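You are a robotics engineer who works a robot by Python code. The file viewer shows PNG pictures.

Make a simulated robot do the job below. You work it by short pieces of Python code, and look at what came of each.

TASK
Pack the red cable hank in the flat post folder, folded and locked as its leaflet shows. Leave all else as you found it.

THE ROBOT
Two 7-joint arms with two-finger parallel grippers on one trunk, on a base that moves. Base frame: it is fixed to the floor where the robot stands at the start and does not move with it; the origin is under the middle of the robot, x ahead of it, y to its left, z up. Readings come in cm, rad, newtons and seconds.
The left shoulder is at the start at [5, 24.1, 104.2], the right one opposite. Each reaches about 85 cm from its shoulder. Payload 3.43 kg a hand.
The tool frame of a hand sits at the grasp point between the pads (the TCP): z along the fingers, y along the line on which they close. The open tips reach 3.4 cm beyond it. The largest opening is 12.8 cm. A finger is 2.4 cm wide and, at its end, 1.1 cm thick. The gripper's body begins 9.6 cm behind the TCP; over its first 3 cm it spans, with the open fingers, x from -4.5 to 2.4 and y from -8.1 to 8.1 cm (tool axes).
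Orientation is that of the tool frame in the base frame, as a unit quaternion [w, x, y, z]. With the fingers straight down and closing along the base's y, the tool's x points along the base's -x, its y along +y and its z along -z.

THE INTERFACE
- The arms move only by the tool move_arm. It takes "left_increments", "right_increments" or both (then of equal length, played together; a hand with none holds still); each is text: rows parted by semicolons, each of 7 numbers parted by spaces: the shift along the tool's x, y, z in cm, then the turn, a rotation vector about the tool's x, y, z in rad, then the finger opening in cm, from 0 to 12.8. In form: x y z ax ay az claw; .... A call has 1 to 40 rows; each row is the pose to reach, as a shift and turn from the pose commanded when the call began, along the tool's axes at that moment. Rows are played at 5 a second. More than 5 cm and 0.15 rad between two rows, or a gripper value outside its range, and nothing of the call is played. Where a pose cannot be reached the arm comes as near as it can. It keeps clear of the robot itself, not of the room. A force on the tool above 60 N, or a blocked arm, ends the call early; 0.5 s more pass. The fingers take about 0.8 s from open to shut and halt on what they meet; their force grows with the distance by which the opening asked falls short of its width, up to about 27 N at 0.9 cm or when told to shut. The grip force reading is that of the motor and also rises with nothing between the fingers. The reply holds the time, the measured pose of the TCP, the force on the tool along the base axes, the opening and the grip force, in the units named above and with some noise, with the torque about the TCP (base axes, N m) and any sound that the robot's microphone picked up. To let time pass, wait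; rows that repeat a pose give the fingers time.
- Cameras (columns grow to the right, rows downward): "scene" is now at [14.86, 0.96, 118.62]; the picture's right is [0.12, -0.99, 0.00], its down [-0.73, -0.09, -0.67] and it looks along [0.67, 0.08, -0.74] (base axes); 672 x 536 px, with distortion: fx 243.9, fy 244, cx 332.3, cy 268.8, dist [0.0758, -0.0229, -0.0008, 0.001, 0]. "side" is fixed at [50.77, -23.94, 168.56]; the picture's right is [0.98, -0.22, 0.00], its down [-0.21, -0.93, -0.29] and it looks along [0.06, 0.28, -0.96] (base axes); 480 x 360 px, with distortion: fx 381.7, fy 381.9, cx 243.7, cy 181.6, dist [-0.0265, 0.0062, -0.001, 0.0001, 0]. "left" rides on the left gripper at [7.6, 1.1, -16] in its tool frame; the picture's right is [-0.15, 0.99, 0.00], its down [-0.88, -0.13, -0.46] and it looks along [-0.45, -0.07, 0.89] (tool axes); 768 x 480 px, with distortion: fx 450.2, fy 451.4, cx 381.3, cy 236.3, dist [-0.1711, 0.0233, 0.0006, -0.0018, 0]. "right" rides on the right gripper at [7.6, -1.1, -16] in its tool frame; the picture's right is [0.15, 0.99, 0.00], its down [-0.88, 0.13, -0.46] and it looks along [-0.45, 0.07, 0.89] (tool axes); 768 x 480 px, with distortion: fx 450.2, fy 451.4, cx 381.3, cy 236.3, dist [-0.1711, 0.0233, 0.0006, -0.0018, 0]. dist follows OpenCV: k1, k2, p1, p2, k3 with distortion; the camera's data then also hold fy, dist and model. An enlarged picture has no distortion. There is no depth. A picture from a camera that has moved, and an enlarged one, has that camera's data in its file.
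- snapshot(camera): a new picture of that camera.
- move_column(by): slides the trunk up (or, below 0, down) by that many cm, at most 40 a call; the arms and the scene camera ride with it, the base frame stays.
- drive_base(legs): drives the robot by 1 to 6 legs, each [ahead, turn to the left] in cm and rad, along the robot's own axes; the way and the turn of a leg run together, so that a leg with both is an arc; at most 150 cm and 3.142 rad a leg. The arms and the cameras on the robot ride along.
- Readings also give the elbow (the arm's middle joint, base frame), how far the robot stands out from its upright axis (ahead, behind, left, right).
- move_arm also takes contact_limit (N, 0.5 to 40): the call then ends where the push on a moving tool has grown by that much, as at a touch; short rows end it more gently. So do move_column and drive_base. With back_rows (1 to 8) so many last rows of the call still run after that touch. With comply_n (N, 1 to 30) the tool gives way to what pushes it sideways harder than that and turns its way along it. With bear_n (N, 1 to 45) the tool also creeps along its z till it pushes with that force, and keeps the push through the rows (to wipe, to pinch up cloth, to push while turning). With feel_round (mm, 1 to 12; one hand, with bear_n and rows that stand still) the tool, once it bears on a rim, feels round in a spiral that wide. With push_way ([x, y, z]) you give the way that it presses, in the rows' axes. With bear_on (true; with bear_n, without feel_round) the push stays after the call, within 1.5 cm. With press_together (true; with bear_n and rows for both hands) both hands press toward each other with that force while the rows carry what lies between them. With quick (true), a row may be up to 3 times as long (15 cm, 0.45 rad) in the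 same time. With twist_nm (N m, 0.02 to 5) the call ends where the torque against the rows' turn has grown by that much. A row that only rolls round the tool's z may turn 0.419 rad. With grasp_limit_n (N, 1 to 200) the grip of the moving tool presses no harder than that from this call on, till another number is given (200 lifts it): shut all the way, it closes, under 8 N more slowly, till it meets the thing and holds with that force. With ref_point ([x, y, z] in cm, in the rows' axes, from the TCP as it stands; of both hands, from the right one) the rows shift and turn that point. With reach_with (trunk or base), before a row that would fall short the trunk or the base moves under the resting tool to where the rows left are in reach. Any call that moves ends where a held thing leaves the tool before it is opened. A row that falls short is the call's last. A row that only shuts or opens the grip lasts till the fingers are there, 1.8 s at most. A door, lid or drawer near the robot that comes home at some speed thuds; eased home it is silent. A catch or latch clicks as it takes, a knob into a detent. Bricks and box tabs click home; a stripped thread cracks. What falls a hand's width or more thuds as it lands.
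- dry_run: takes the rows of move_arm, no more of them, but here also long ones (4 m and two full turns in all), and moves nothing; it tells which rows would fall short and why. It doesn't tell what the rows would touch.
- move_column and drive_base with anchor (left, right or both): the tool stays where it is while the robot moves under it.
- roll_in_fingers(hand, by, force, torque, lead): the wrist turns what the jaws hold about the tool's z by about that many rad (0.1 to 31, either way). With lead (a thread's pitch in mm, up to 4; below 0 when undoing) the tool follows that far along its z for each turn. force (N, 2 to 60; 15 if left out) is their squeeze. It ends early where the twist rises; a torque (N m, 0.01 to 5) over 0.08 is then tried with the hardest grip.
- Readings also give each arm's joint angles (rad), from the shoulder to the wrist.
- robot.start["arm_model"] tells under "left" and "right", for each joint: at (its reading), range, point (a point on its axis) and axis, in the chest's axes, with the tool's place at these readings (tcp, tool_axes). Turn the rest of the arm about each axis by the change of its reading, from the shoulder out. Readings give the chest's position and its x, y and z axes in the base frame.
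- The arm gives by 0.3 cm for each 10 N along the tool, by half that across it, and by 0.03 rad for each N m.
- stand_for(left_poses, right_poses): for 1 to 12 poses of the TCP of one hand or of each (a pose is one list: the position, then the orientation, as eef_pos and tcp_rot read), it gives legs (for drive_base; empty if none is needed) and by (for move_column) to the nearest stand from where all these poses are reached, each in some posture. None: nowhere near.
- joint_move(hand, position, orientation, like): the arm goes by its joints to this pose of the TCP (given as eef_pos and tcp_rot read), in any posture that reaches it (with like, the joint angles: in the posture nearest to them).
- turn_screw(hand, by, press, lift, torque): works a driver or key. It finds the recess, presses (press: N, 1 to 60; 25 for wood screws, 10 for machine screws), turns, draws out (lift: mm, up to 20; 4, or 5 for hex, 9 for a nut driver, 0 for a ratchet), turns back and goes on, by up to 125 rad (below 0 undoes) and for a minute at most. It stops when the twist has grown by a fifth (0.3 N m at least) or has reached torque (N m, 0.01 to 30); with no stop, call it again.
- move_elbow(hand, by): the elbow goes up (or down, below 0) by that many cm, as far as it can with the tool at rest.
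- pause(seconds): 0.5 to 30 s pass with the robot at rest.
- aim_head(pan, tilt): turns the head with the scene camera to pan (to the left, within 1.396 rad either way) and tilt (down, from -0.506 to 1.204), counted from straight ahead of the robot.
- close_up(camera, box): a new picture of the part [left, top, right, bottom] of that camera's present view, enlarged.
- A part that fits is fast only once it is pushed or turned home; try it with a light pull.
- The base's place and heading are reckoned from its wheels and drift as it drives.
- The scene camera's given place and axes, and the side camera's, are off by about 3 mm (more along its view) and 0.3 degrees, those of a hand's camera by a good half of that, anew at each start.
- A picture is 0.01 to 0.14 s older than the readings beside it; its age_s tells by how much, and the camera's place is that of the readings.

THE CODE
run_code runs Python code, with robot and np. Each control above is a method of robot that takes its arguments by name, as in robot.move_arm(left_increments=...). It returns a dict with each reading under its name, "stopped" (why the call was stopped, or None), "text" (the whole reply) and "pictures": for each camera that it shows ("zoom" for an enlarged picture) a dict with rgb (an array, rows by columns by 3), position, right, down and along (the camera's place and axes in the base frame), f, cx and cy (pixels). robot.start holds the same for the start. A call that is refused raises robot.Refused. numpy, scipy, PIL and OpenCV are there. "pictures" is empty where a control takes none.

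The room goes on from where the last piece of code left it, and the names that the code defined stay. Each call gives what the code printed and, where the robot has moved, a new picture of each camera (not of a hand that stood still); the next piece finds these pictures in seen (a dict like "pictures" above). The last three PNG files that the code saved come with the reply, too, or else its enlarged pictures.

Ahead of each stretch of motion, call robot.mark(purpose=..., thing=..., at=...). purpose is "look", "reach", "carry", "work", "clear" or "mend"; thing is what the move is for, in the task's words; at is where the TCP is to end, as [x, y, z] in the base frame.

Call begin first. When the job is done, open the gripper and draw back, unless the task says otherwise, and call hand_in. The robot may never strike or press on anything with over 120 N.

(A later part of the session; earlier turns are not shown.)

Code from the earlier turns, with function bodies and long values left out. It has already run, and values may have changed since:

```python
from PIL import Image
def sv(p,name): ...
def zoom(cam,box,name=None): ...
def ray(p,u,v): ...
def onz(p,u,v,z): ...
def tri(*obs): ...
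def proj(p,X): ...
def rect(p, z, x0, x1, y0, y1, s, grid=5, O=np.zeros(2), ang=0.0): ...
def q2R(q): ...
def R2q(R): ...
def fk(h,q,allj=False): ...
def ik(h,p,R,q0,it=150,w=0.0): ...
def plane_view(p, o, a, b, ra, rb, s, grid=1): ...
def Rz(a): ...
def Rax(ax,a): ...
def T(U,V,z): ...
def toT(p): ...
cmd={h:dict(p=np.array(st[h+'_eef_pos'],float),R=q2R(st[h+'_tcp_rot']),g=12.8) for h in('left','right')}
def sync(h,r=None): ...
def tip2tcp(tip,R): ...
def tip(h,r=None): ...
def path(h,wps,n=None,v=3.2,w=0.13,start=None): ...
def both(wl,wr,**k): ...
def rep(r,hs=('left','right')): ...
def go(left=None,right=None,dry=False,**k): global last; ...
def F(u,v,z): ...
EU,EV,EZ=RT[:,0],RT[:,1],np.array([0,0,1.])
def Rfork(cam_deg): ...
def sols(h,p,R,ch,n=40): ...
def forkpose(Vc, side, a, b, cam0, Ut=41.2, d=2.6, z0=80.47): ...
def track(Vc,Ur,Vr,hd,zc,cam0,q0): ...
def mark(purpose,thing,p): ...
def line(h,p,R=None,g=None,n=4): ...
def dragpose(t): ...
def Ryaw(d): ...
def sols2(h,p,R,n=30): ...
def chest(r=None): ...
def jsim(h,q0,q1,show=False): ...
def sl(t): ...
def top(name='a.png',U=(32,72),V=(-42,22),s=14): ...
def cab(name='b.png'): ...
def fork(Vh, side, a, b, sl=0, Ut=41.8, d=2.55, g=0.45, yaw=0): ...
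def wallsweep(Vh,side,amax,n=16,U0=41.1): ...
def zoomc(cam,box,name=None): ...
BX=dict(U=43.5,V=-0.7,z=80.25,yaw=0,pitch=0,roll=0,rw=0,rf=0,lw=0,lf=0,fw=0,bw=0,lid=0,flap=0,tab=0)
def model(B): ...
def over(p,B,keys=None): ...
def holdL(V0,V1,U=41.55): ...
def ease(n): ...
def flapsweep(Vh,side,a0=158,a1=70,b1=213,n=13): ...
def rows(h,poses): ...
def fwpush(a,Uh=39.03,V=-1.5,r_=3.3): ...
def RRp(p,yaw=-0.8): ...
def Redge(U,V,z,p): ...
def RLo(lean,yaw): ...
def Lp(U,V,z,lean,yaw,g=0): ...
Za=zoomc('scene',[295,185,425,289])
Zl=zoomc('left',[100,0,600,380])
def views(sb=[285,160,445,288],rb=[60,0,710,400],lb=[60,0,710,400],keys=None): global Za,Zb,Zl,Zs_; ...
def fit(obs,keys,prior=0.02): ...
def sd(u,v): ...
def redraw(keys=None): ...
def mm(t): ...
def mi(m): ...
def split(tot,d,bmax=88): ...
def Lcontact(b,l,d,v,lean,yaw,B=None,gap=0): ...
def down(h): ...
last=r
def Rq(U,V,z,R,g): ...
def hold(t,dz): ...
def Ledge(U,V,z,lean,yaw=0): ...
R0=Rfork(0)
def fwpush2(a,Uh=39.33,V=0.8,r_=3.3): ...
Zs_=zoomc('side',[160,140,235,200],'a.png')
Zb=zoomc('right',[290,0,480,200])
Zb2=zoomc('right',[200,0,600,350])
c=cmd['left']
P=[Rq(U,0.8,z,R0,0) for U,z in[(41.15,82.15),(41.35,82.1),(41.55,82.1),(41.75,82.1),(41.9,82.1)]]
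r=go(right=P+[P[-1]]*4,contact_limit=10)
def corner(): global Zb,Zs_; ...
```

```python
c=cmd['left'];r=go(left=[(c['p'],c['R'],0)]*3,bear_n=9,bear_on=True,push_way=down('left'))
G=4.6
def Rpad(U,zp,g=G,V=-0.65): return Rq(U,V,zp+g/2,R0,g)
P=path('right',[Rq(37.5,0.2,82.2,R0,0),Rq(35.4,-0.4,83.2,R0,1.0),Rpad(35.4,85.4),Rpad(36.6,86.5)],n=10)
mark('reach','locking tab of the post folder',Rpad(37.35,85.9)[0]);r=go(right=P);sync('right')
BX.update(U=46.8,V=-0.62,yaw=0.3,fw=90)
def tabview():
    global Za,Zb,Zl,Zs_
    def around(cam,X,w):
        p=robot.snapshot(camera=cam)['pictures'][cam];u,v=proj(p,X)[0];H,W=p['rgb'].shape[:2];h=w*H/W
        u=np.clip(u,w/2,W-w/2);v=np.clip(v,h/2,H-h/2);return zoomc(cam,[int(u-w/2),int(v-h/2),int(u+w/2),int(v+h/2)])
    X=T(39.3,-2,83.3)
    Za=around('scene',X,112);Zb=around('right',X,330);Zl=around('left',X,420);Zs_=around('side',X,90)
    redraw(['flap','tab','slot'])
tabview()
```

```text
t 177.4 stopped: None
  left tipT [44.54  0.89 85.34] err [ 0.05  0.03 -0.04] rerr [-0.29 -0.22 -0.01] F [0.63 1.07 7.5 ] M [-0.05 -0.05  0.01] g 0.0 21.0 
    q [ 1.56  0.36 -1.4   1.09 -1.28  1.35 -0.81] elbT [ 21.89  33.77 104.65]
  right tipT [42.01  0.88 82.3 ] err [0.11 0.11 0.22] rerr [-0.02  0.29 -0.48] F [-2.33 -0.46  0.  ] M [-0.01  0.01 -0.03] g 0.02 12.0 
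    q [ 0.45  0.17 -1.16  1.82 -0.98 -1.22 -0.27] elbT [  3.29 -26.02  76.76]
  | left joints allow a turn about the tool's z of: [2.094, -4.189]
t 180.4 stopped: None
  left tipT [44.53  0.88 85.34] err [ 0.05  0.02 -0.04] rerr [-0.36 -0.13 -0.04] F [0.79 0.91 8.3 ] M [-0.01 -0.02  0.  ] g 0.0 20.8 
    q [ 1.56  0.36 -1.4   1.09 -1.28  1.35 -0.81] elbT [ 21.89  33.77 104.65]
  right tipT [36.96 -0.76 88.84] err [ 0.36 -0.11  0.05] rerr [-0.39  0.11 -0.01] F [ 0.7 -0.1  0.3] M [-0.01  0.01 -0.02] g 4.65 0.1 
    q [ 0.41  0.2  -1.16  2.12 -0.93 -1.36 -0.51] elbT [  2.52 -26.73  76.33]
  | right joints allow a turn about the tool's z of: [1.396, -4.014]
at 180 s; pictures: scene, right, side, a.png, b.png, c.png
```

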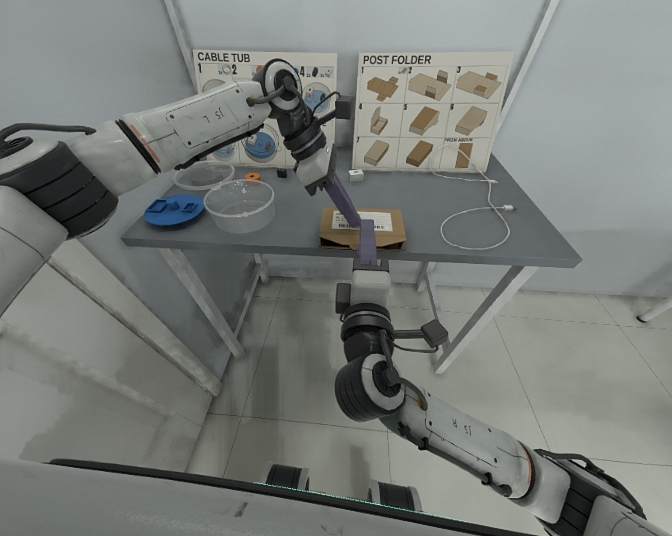

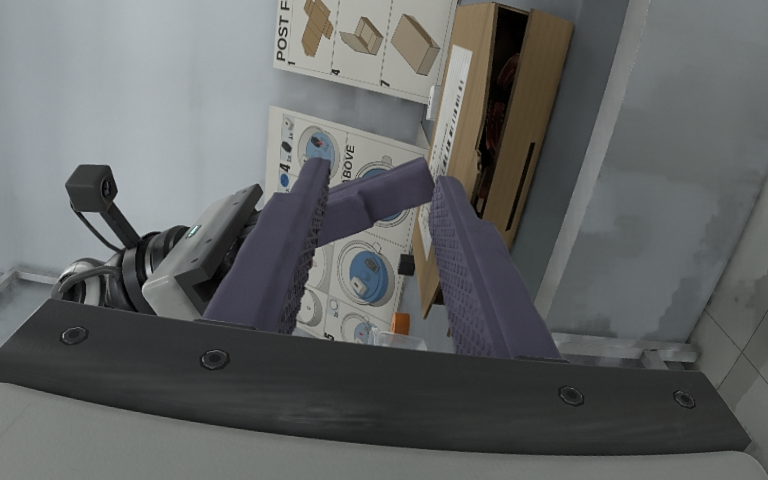

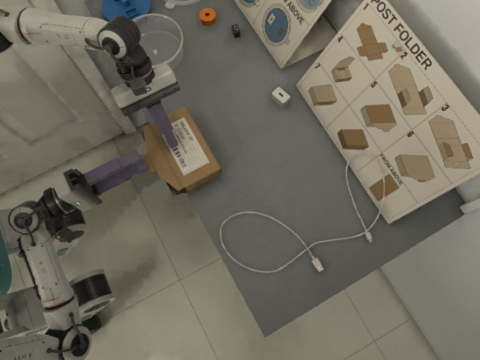

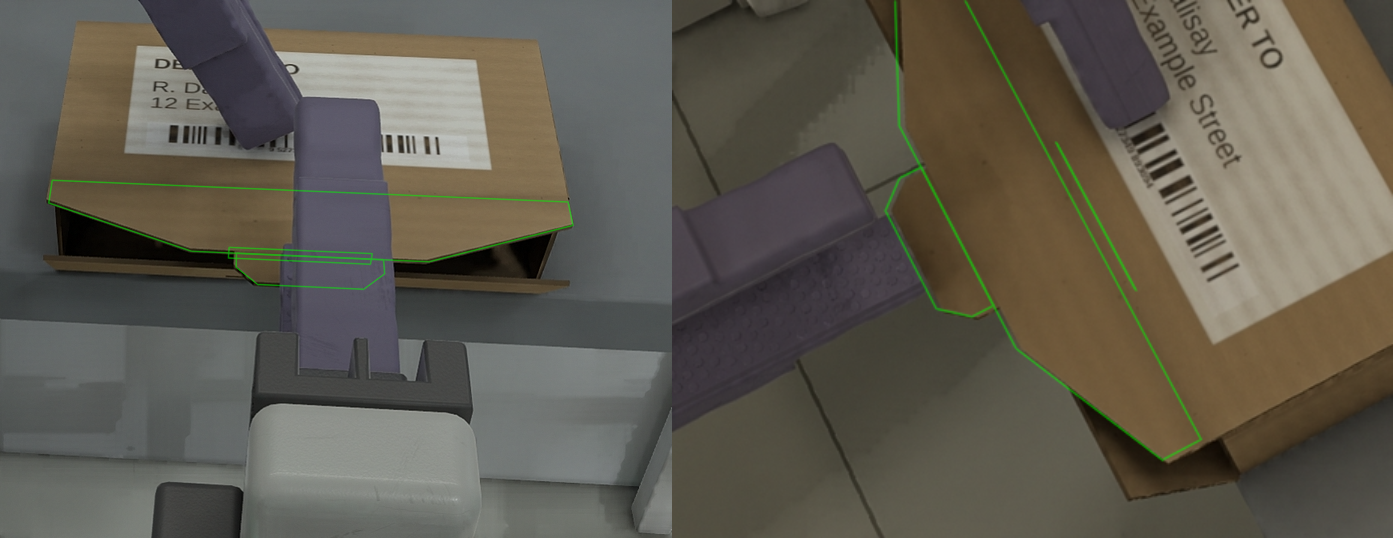

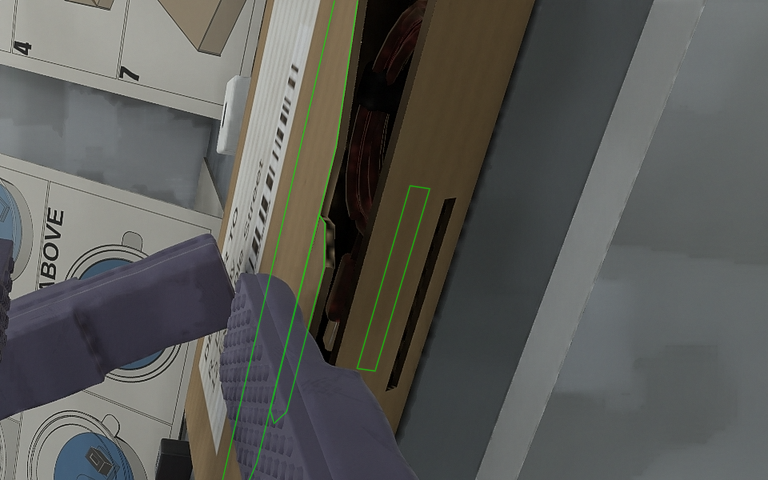

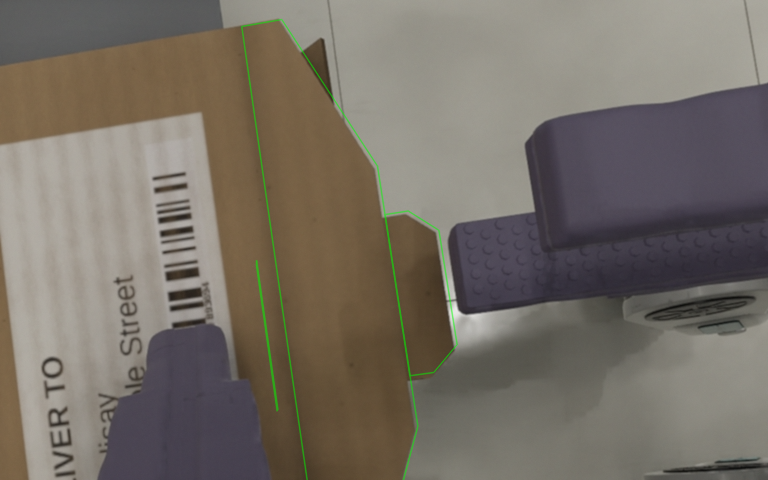

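```python
cmd['right']['g']=G
P=[Rpad(U,z) for U,z in[(37.3,86.2),(37.45,85.7),(37.5,85.1),(37.5,84.5),(37.55,83.9),(37.6,83.4),(37.65,83.0),(37.75,82.7)]]
mark('work','fold the locking tab of the post folder',Rpad(39.3,84.3,0)[0]);r=go(right=P+[P[-1]]*3);print(toT(r['right_mean force']))
BX.update(fw=42,flap=26,tab=35);tabview()
```

```text
t 182.7 stopped: None
  left tipT [44.53  0.87 85.34] err [ 0.04  0.01 -0.04] rerr [-0.36 -0.13 -0.04] F [ 0.3 -0.4  8.5] M [-0.03 -0.04 -0.01] g 0.0 21.3 
    q [ 1.56  0.36 -1.39  1.09 -1.28  1.35 -0.81] elbT [ 22.16  33.67 104.15]
  right tipT [37.46 -0.59 84.94] err [-0.29  0.06 -0.06] rerr [ 0.23 -0.03 -0.07] F [-1.16 -0.39  0.9 ] M [ 0.04 -0.01  0.03] g 4.64 0.1 
    q [ 0.39  0.23 -1.19  2.03 -0.98 -1.3  -0.37] elbT [  1.56 -27.92  76.06]
  | right joints allow a turn about the tool's z of: [1.571, -4.014]
[-1.15 -0.46  0.68]
at 183 s; pictures: scene, right, side, a.png, b.png, c.png
```

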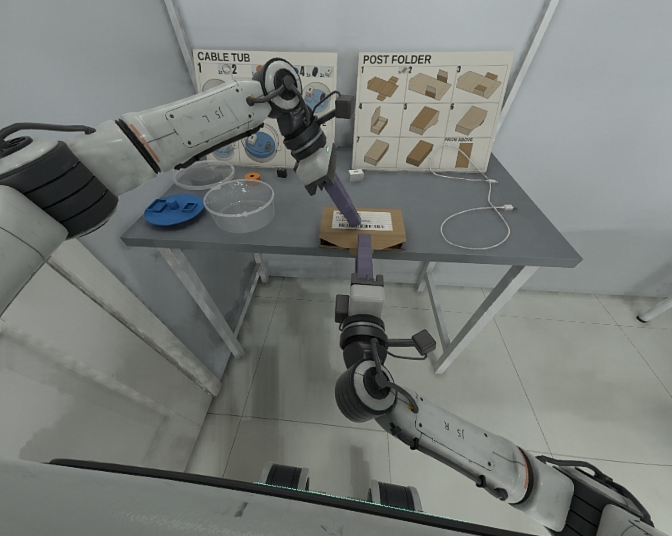

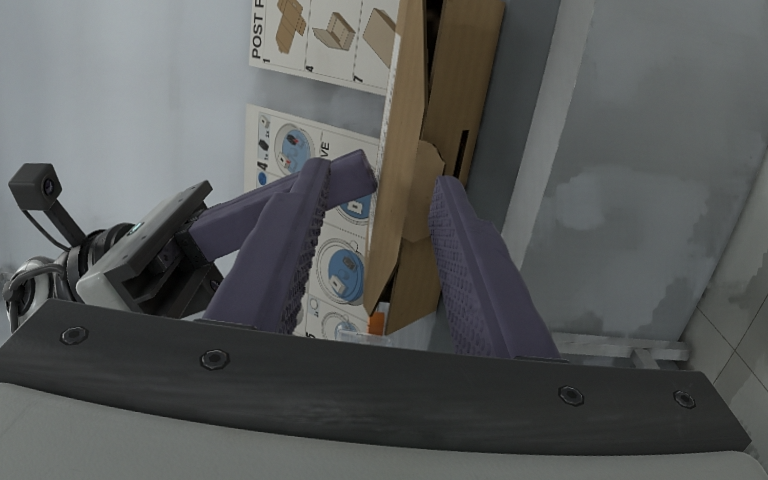

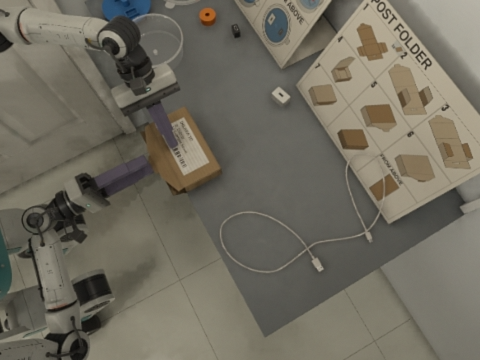

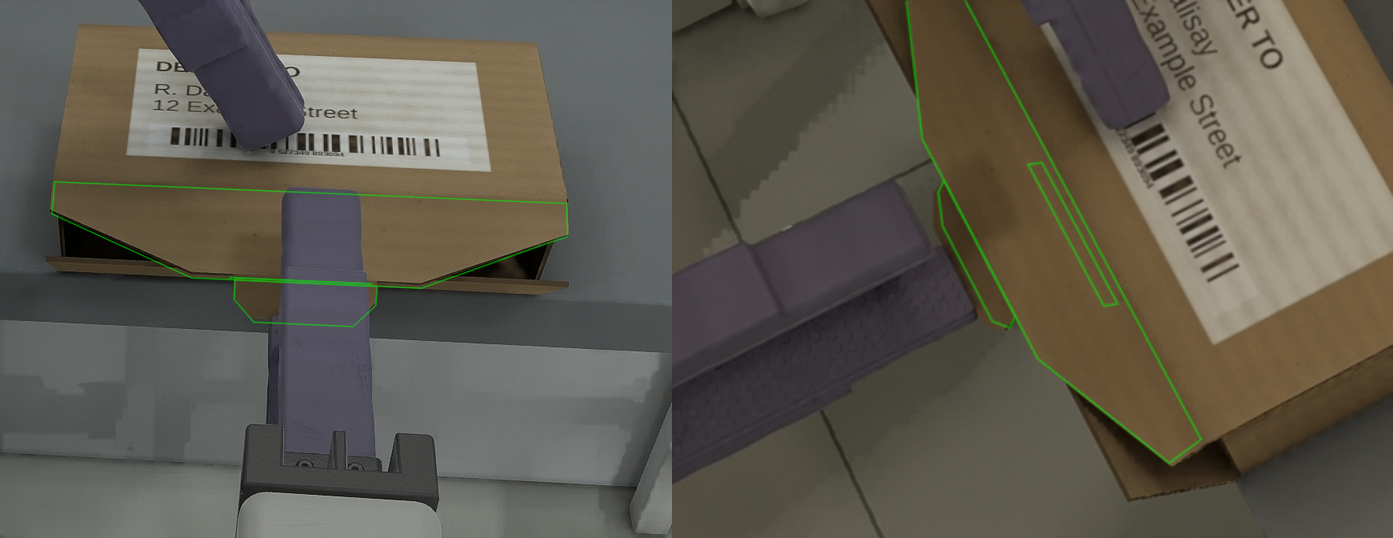

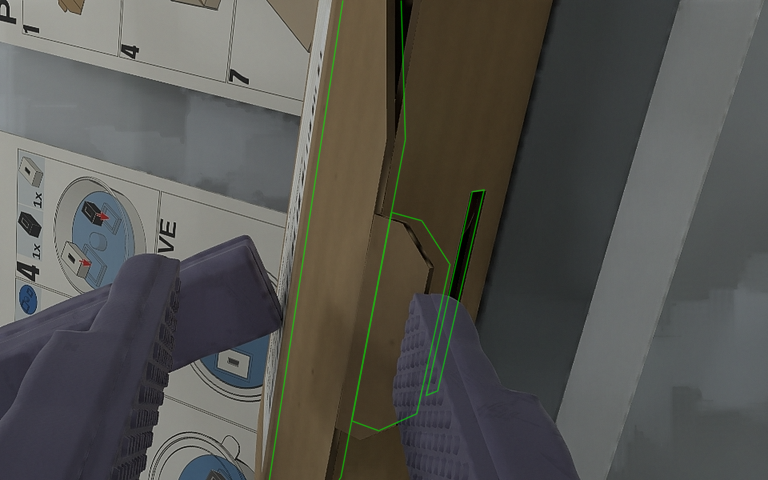

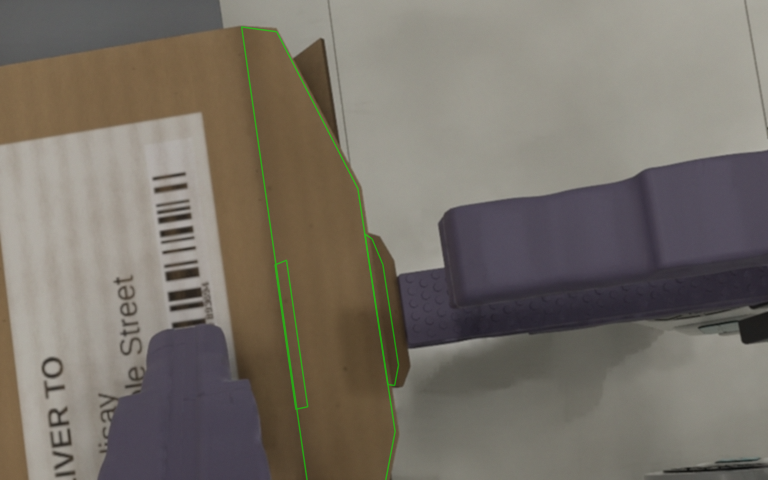

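```python
def onV(p,u,v,V):
    o,d=ray(p,u,v);o=toT(o);d=toT(d);return o+d*(V-o[1])/d[1]
def onU(p,u,v,U):
    o,d=ray(p,u,v);o=toT(o);d=toT(d);return o+d*(U-o[0])/d[0]
for nm,a,b in[('tip',(427,268),(393,260)),('shoulder',(402,224),(378,237)),('crease',(375,214),(368,233))]:
    X,e=tri((Zb,*a),(Zl,*b));print(nm,toT(X),e)
print('pad corner',onU(Zb,415,294,37.46),toT(tip('right'))[2]-last['right_gripper_width']/2)
Zx=zoomc('right',[390,120,490,220]);Image.fromarray(np.rot90(Zx['rgb'],-1)).save('a.png')
```

```text
tip [37.63 -2.35 82.4 ] [0.01, 0.01]
shoulder [38.15 -3.03 83.  ] [0.01, 0.01]
crease [38.57 -3.05 83.54] [0.01, 0.01]
pad corner [37.46 -1.81 82.56] 82.62193068257707
at 183 s; pictures: a.png
```

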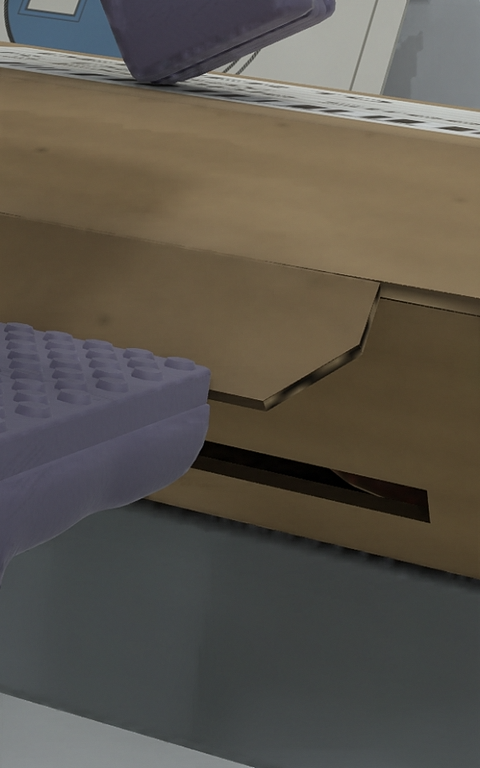

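```python
P=[Rpad(U+0.25,z+0.06) for U,z in[(37.7,82.56),(38.0,82.48),(38.4,82.43),(38.8,82.55),(39.0,82.75),(39.17,83.0)]]
r=go(right=P+[P[-1]]*3);print(toT(r['right_mean force']))
BX.update(fw=50,flap=17,tab=123);tabview()
```

```text
t 184.6 stopped: None
  left tipT [44.55  0.86 85.34] err [ 0.05  0.01 -0.04] rerr [-0.35 -0.27  0.07] F [0.77 0.5  8.7 ] M [-0.04 -0.01  0.01] g 0.0 21.0 
    q [ 1.56  0.36 -1.39  1.09 -1.28  1.35 -0.81] elbT [ 22.16  33.67 104.15]
  right tipT [39.24 -0.52 85.2 ] err [-0.18  0.14 -0.16] rerr [ 0.24  0.08 -0.19] F [-1.31 -0.55 -0.5 ] M [-0.01  0.02 -0.03] g 4.66 0.8 
    q [ 0.42  0.22 -1.16  1.99 -0.95 -1.28 -0.37] elbT [  2.61 -27.3   76.45]
  | right joints allow a turn about the tool's z of: [1.571, -4.014]
[-1.13  0.01 -0.6 ]
at 185 s; pictures: scene, right, side, a.png, b.png, c.png
```

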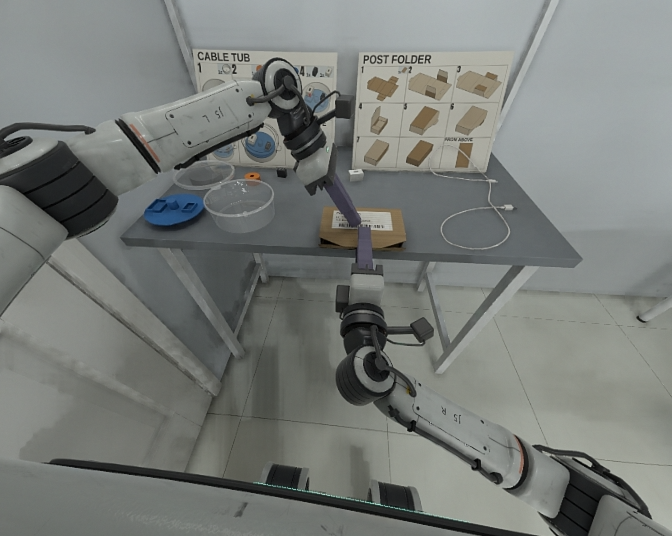

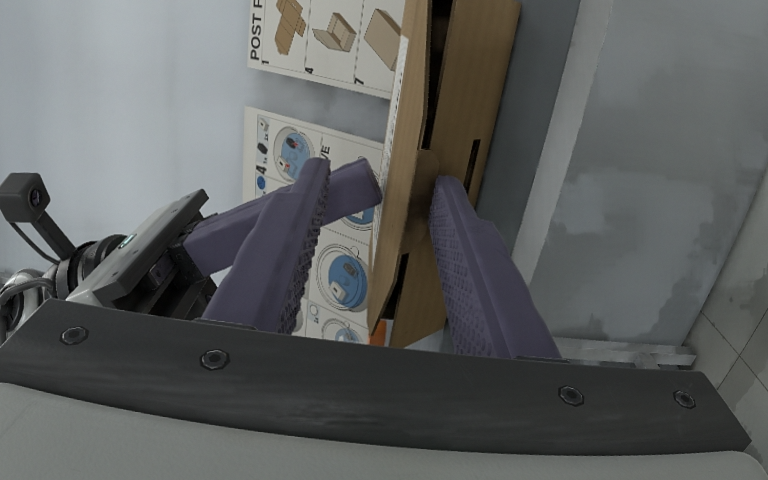

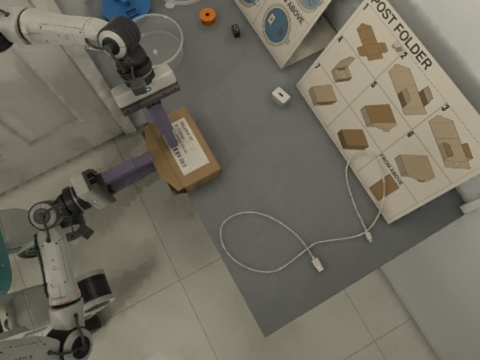

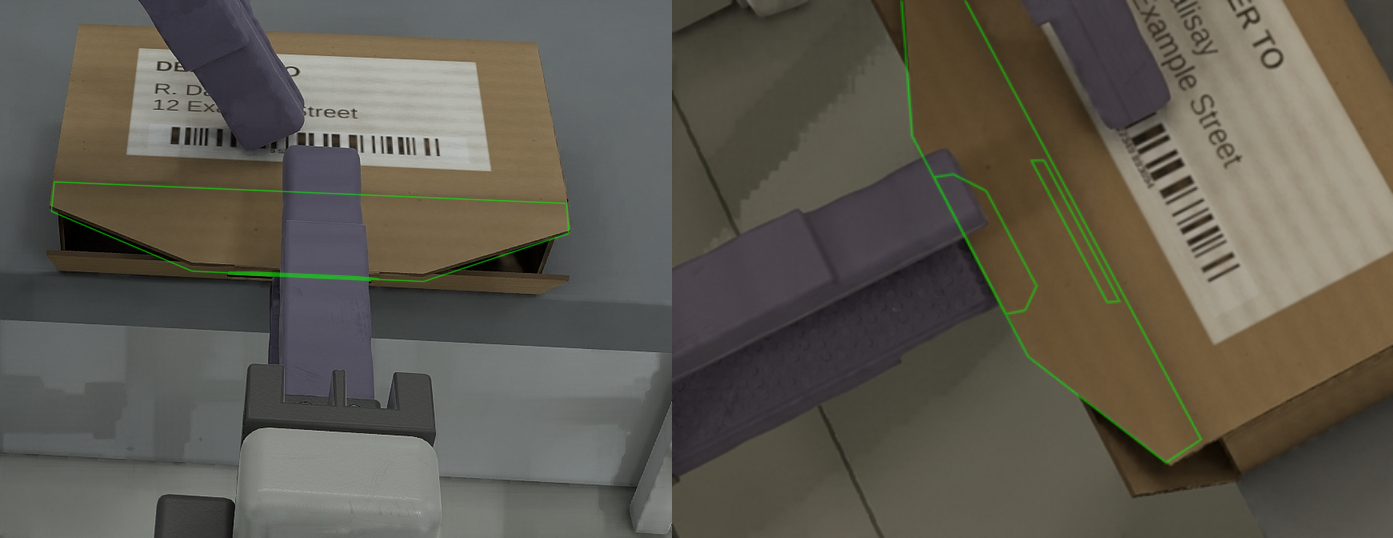

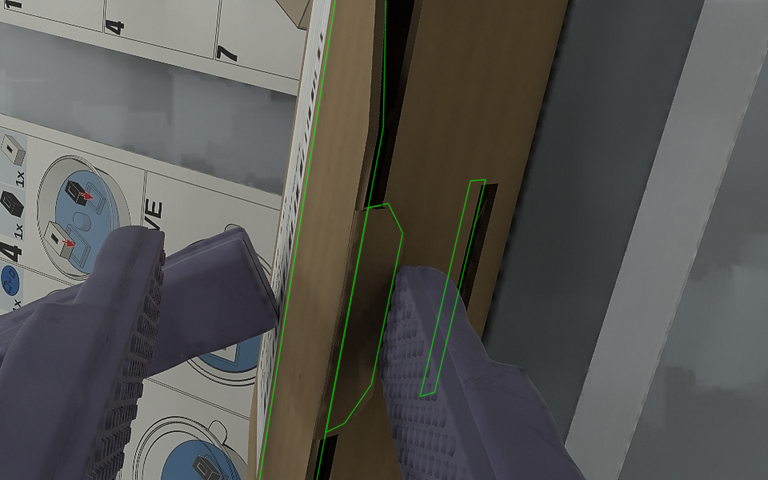

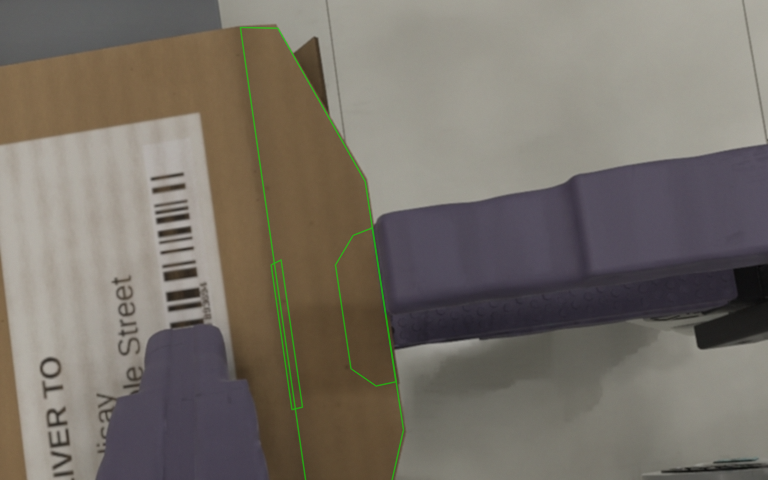

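```python
P=[Rpad(U+0.2,z+0.1,g) for U,z,g in[(39.55,83.05,4.2),(39.85,83.3,3.7),(40.0,83.6,3.2),(40.05,83.85,2.7),(40.05,84.0,2.2),(40.05,84.1,1.7),(40.05,84.15,1.2),(40.05,84.15,0.8),(40.05,84.15,0.45)]]
r=go(right=P+[P[-1]]*3);print(toT(r['right_mean force']))
BX.update(fw=62,flap=4,tab=170);tabview()
```

```text
t 187.9 stopped: None
  left tipT [44.63  0.79 85.46] err [ 0.13 -0.06  0.08] rerr [-0.47 -0.35  0.02] F [2.82 0.01 8.9 ] M [-0.04 -0.09 -0.01] g 0.0 21.0 
    q [ 1.56  0.36 -1.4   1.09 -1.28  1.35 -0.81] elbT [ 22.08  33.91 104.17]
  right tipT [40.05 -0.55 84.33] err [-0.2   0.13 -0.14] rerr [ 0.11 -0.02 -0.54] F [-3.27 -2.27 -0.6 ] M [-0.05  0.01 -0.01] g 1.47 17.6 
    q [ 0.42  0.21 -1.15  1.95 -0.96 -1.26 -0.34] elbT [  2.59 -27.44  76.51]
  | right joints allow a turn about the tool's z of: [1.571, -4.014]
[-3.37 -2.   -0.1 ]
at 188 s; pictures: scene, right, side, a.png, b.png, c.png
```

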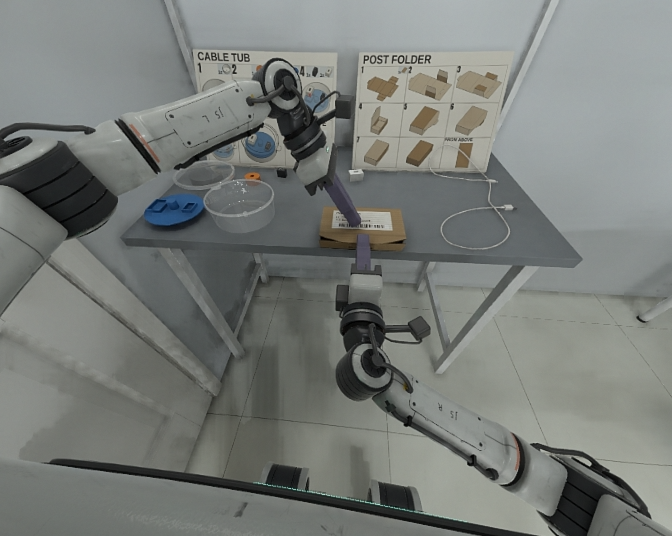

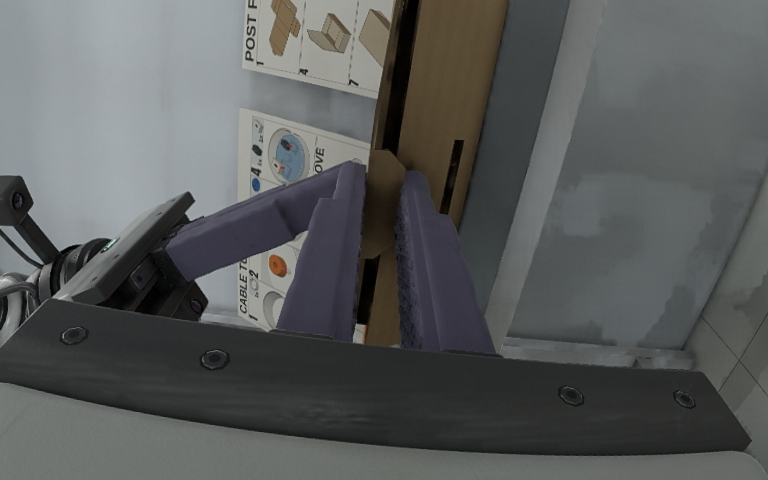

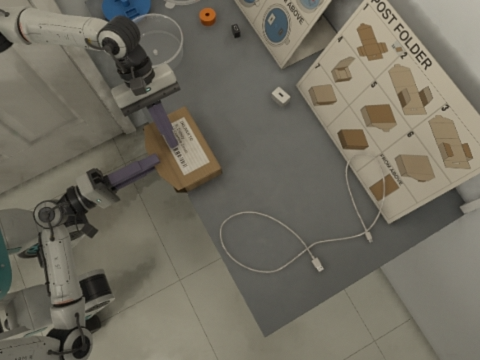

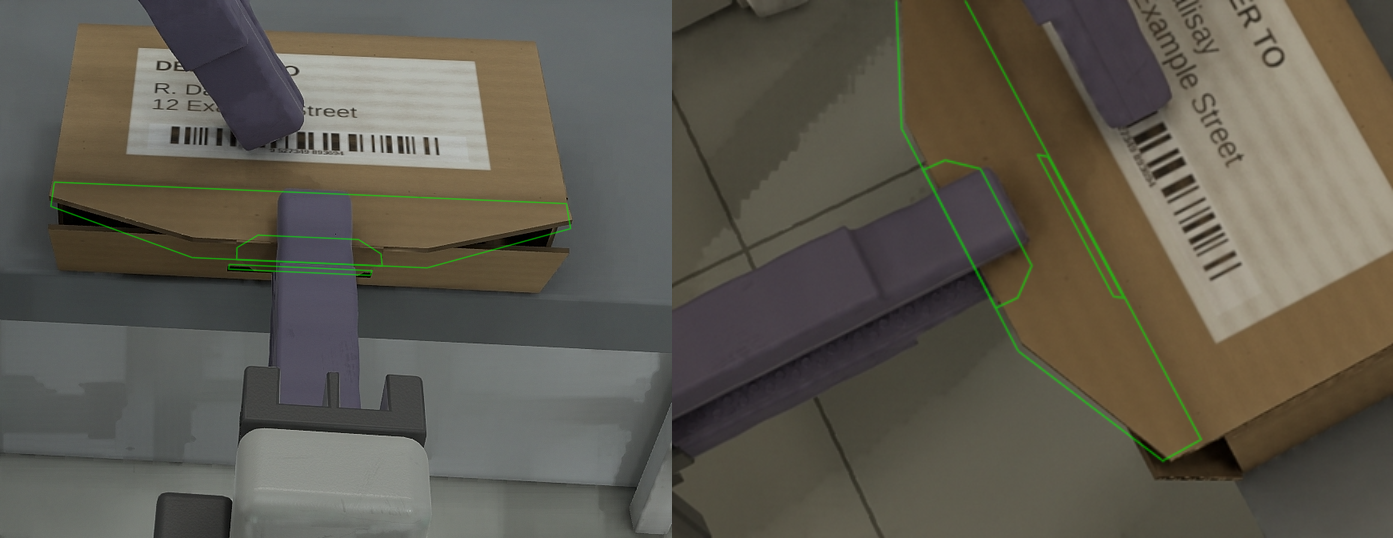

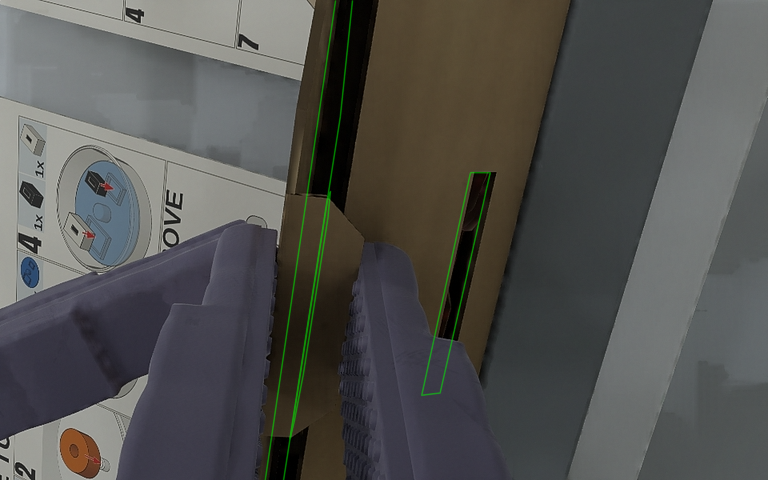

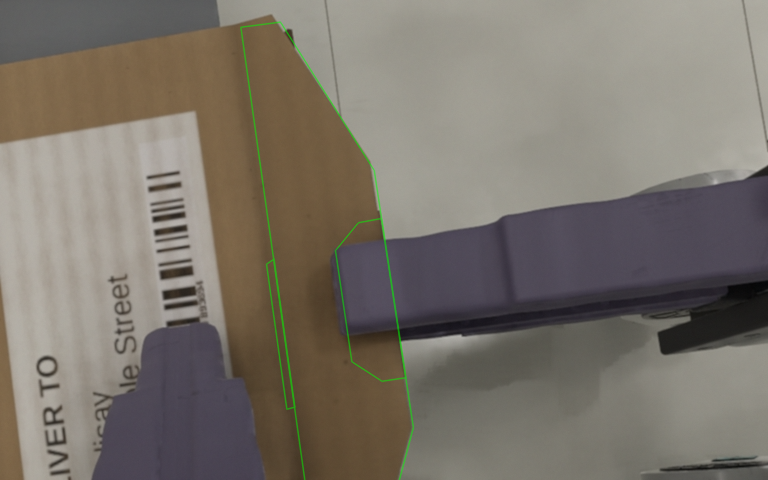

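```python
print(BX)
print(cmd)
tabview()
```

```text
{'U': 46.8, 'V': -0.62, 'z': 80.12, 'yaw': 0.3, 'pitch': 0, 'roll': 0, 'rw': 90, 'rf': 90, 'lw': 90, 'lf': 90, 'fw': 62, 'bw': 90, 'lid': 90, 'flap': 4, 'tab': 170}
{'left': {'p': array([41.95, 15.04, 88.31]), 'R': array([[ 0.25, -0.96,  0.14],
       [-0.83, -0.28, -0.48],
       [ 0.5 ,  0.  , -0.86]]), 'g': 0}, 'right': {'p': array([35.53,  9.78, 84.47]), 'R': array([[ 0.28,  0.  ,  0.96],
       [-0.96,  0.  ,  0.28],
       [ 0.  , -1.  ,  0.  ]]), 'g': 0.45}}
at 188 s; pictures: a.png, b.png, c.png
```

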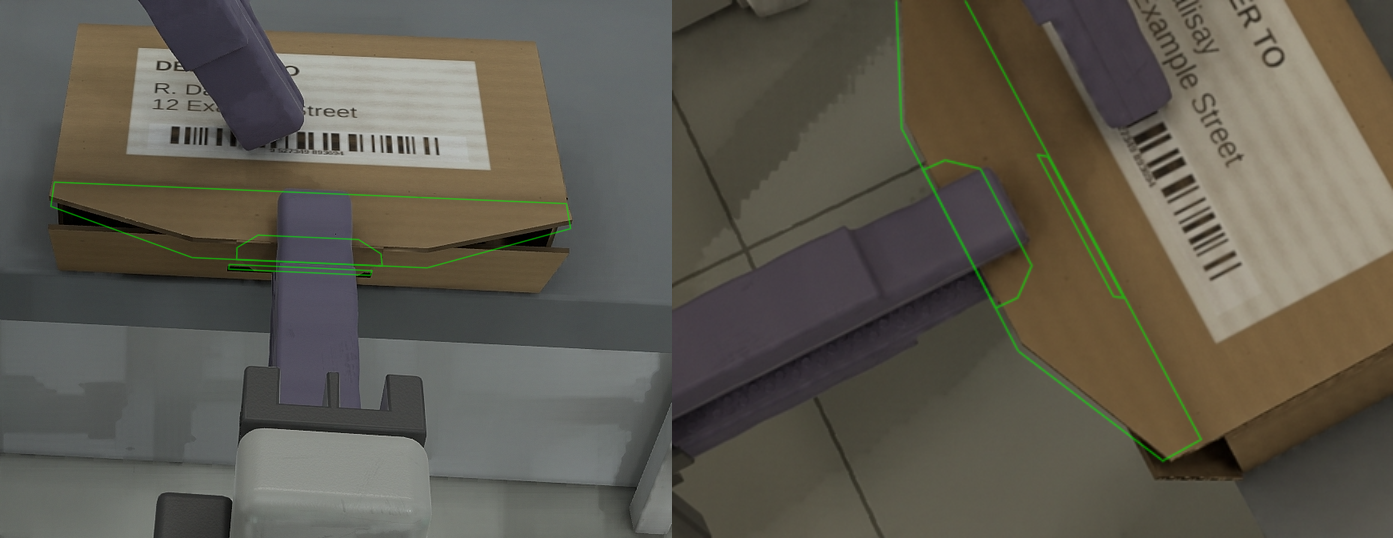

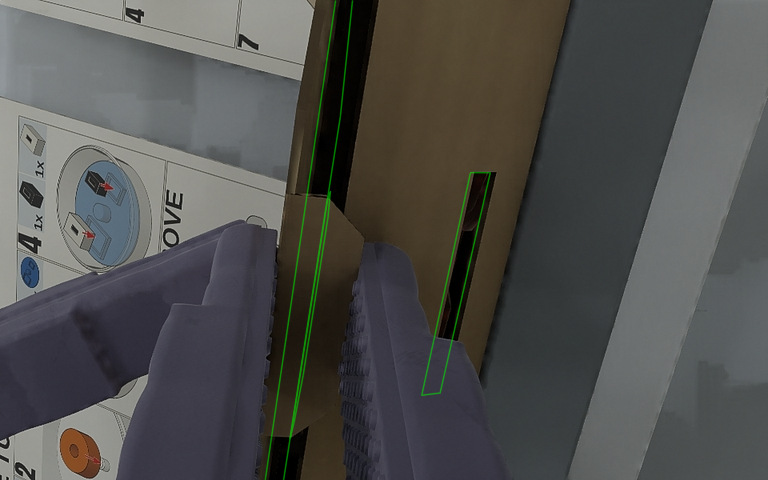

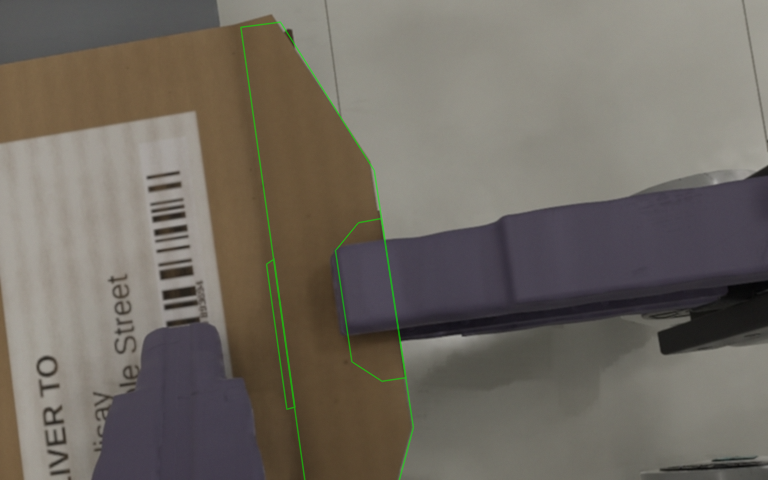

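```python
c=cmd['right'];p0=c['p'].copy()
p1=p0+0.75*EU+0.22*EZ
mark('work','tab of the post folder',p1)
P=[(p0,R0,0)]*3+[(p0+(p1-p0)*t,R0,0) for t in np.linspace(0,1,9)[1:]]+[(p1,R0,0)]*4
r=go(right=P,grasp_limit_n=4)
print(r['text'])
BX.update(fw=70,flap=0,tab=170);tabview()
```

```text
t 190.1 stopped: stopped in row 10 (right hand): the held thing left the tool; the commanded pose is now the measured one
  left tipT [44.63  0.79 85.46] err [ 0.13 -0.06  0.08] rerr [-0.47 -0.35  0.02] F [2.17 1.34 8.7 ] M [-0.04 -0.06  0.03] g 0.0 21.3 
    q [ 1.56  0.36 -1.39  1.09 -1.28  1.35 -0.81] elbT [ 22.08  33.91 104.17]
  right tipT [40.7  -0.45 84.61] err [0. 0. 0.] rerr [0. 0. 0.] F [-0.97 -1.17 -2.  ] M [-0.01  0.04 -0.02] g 1.36 1.1 
    q [ 0.43  0.21 -1.14  1.94 -0.94 -1.25 -0.35] elbT [  2.85 -27.24  76.79]
  | right joints allow a turn about the tool's z of: [1.571, -4.014]
  | stopped in row 10 (right hand): the held thing left the tool; the commanded pose is now the measured one
time_s: 190.1
left_eef_pos: [42.09, 15.02, 88.39]
left_tcp_rot: [0.157, 0.772, -0.578, 0.212]
left_contact_force: [1.7, 1.9, 8.7]
left_still pressing with: 9
left_wrist_torque: [-0.02, -0.07, 0.03]
left_gripper_width: 0.0
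left_finger_force: 21.3
left_joint angles: [1.564, 0.36, -1.393, 1.093, -1.278, 1.347, -0.81]
left_elbow: [11.61, 38.77, 104.17]
right_eef_pos: [35.9, 10.12, 84.62]
right_tcp_rot: [-0.564, 0.566, -0.427, 0.425]
right_contact_force: [-0.6, -1.4, -2.0]
right_wrist_torque: [-0.02, 0.04, -0.02]
right_gripper_width: 1.36
right_finger_force: 1.1
right_joint angles: [0.435, 0.208, -1.14, 1.939, -0.942, -1.25, -0.351]
right_elbow: [10.43, -25.33, 76.79]
right joints allow a turn about the tool's z of: [1.571, -4.014]
trunk travel left (down, up): [-21.2, 18.9]
robot x, y, heading: [-14.41, -1.62, 0.236]
stands out: [65.2, 28.0, 40.0, 35.0]
chest position: [-14.44, -1.65, 104.09]
chest axes: [[0.9722, 0.234, 0.0006], [-0.234, 0.9722, 0.0], [-0.0005, -0.0002, 1.0]]
head pan, tilt: [0.12, 0.831]
stopped in row 10 (right hand): the held thing left the tool; the commanded pose is now the measured one
at 190 s; pictures: scene, right, side, a.png, b.png, c.png
```

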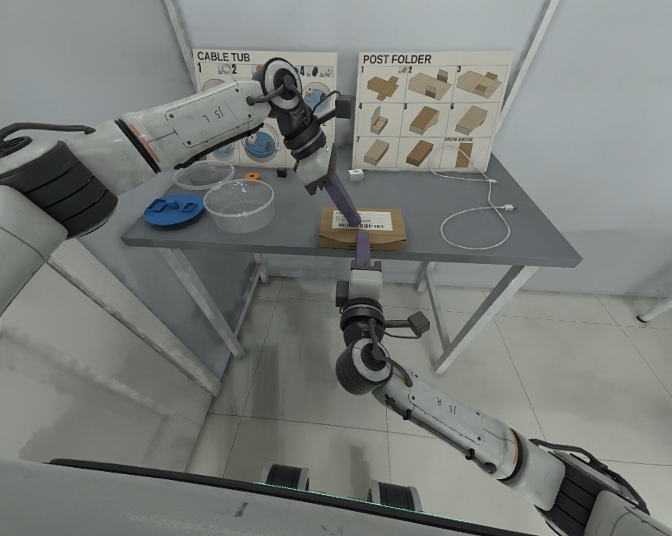

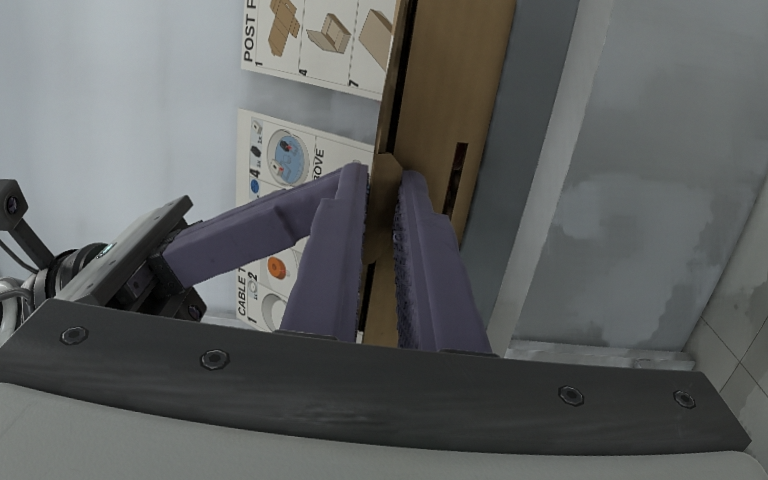

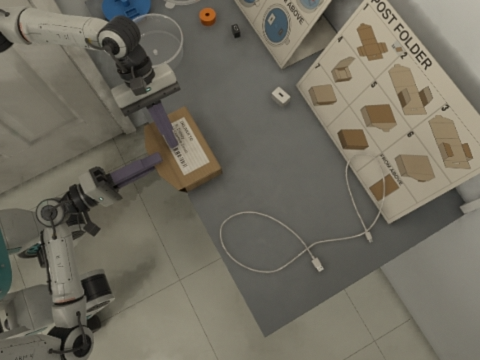

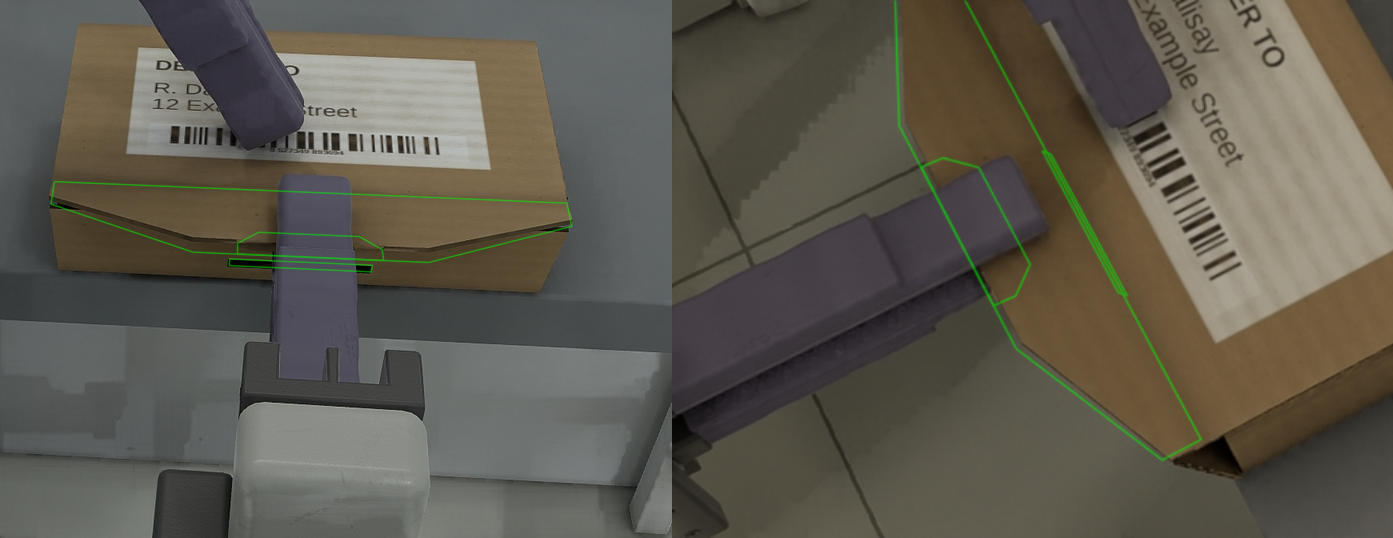

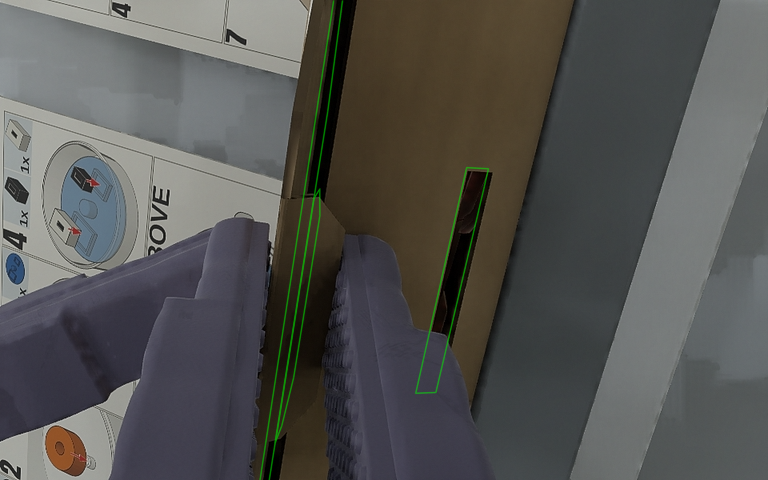

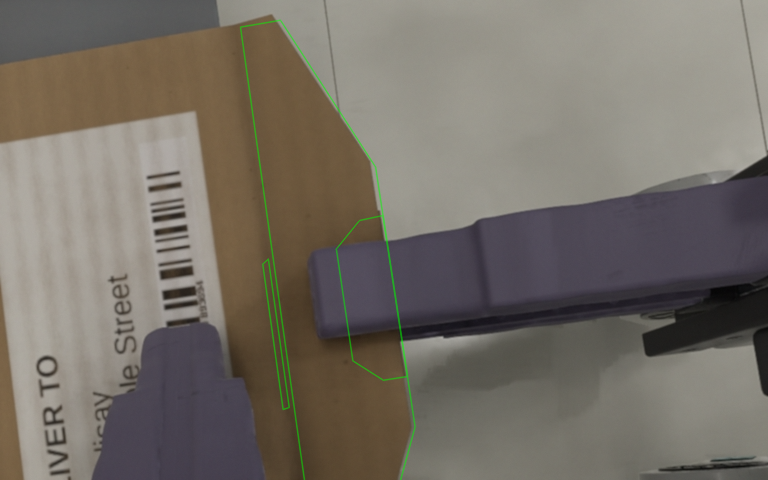

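```python
p0=cmd['right']['p'].copy();Rs=cmd['right']['R'].copy()
p1=p0+0.35*EU+0.06*EZ
mark('work','tab of the post folder',p1)
P=[(p0+(p1-p0)*t,R0,0) for t in np.linspace(0,1,5)[1:]]+[(p1,R0,0)]*3
r=go(right=P,grasp_limit_n=10)
BX.update(fw=74,flap=0,tab=175);tabview()
```

```text
t 192.0 stopped: None
  left tipT [44.63  0.79 85.47] err [ 0.13 -0.06  0.09] rerr [-0.47 -0.35  0.02] F [1.97 0.67 8.3 ] M [-0.05 -0.08 -0.01] g 0.0 21.7 
    q [ 1.56  0.36 -1.39  1.09 -1.28  1.35 -0.81] elbT [ 22.08  33.91 104.17]
  right tipT [40.91 -0.62 84.63] err [-0.14 -0.2  -0.03] rerr [-0.02  0.29  0.1 ] F [-3.67 -0.07 -0.4 ] M [-0.02  0.11  0.  ] g 0.35 8.1 
    q [ 0.44  0.21 -1.13  1.94 -0.93 -1.24 -0.35] elbT [  2.97 -27.52  76.94]
  | right joints allow a turn about the tool's z of: [1.571, -4.014]
at 192 s; pictures: scene, right, side, a.png, b.png, c.png
```

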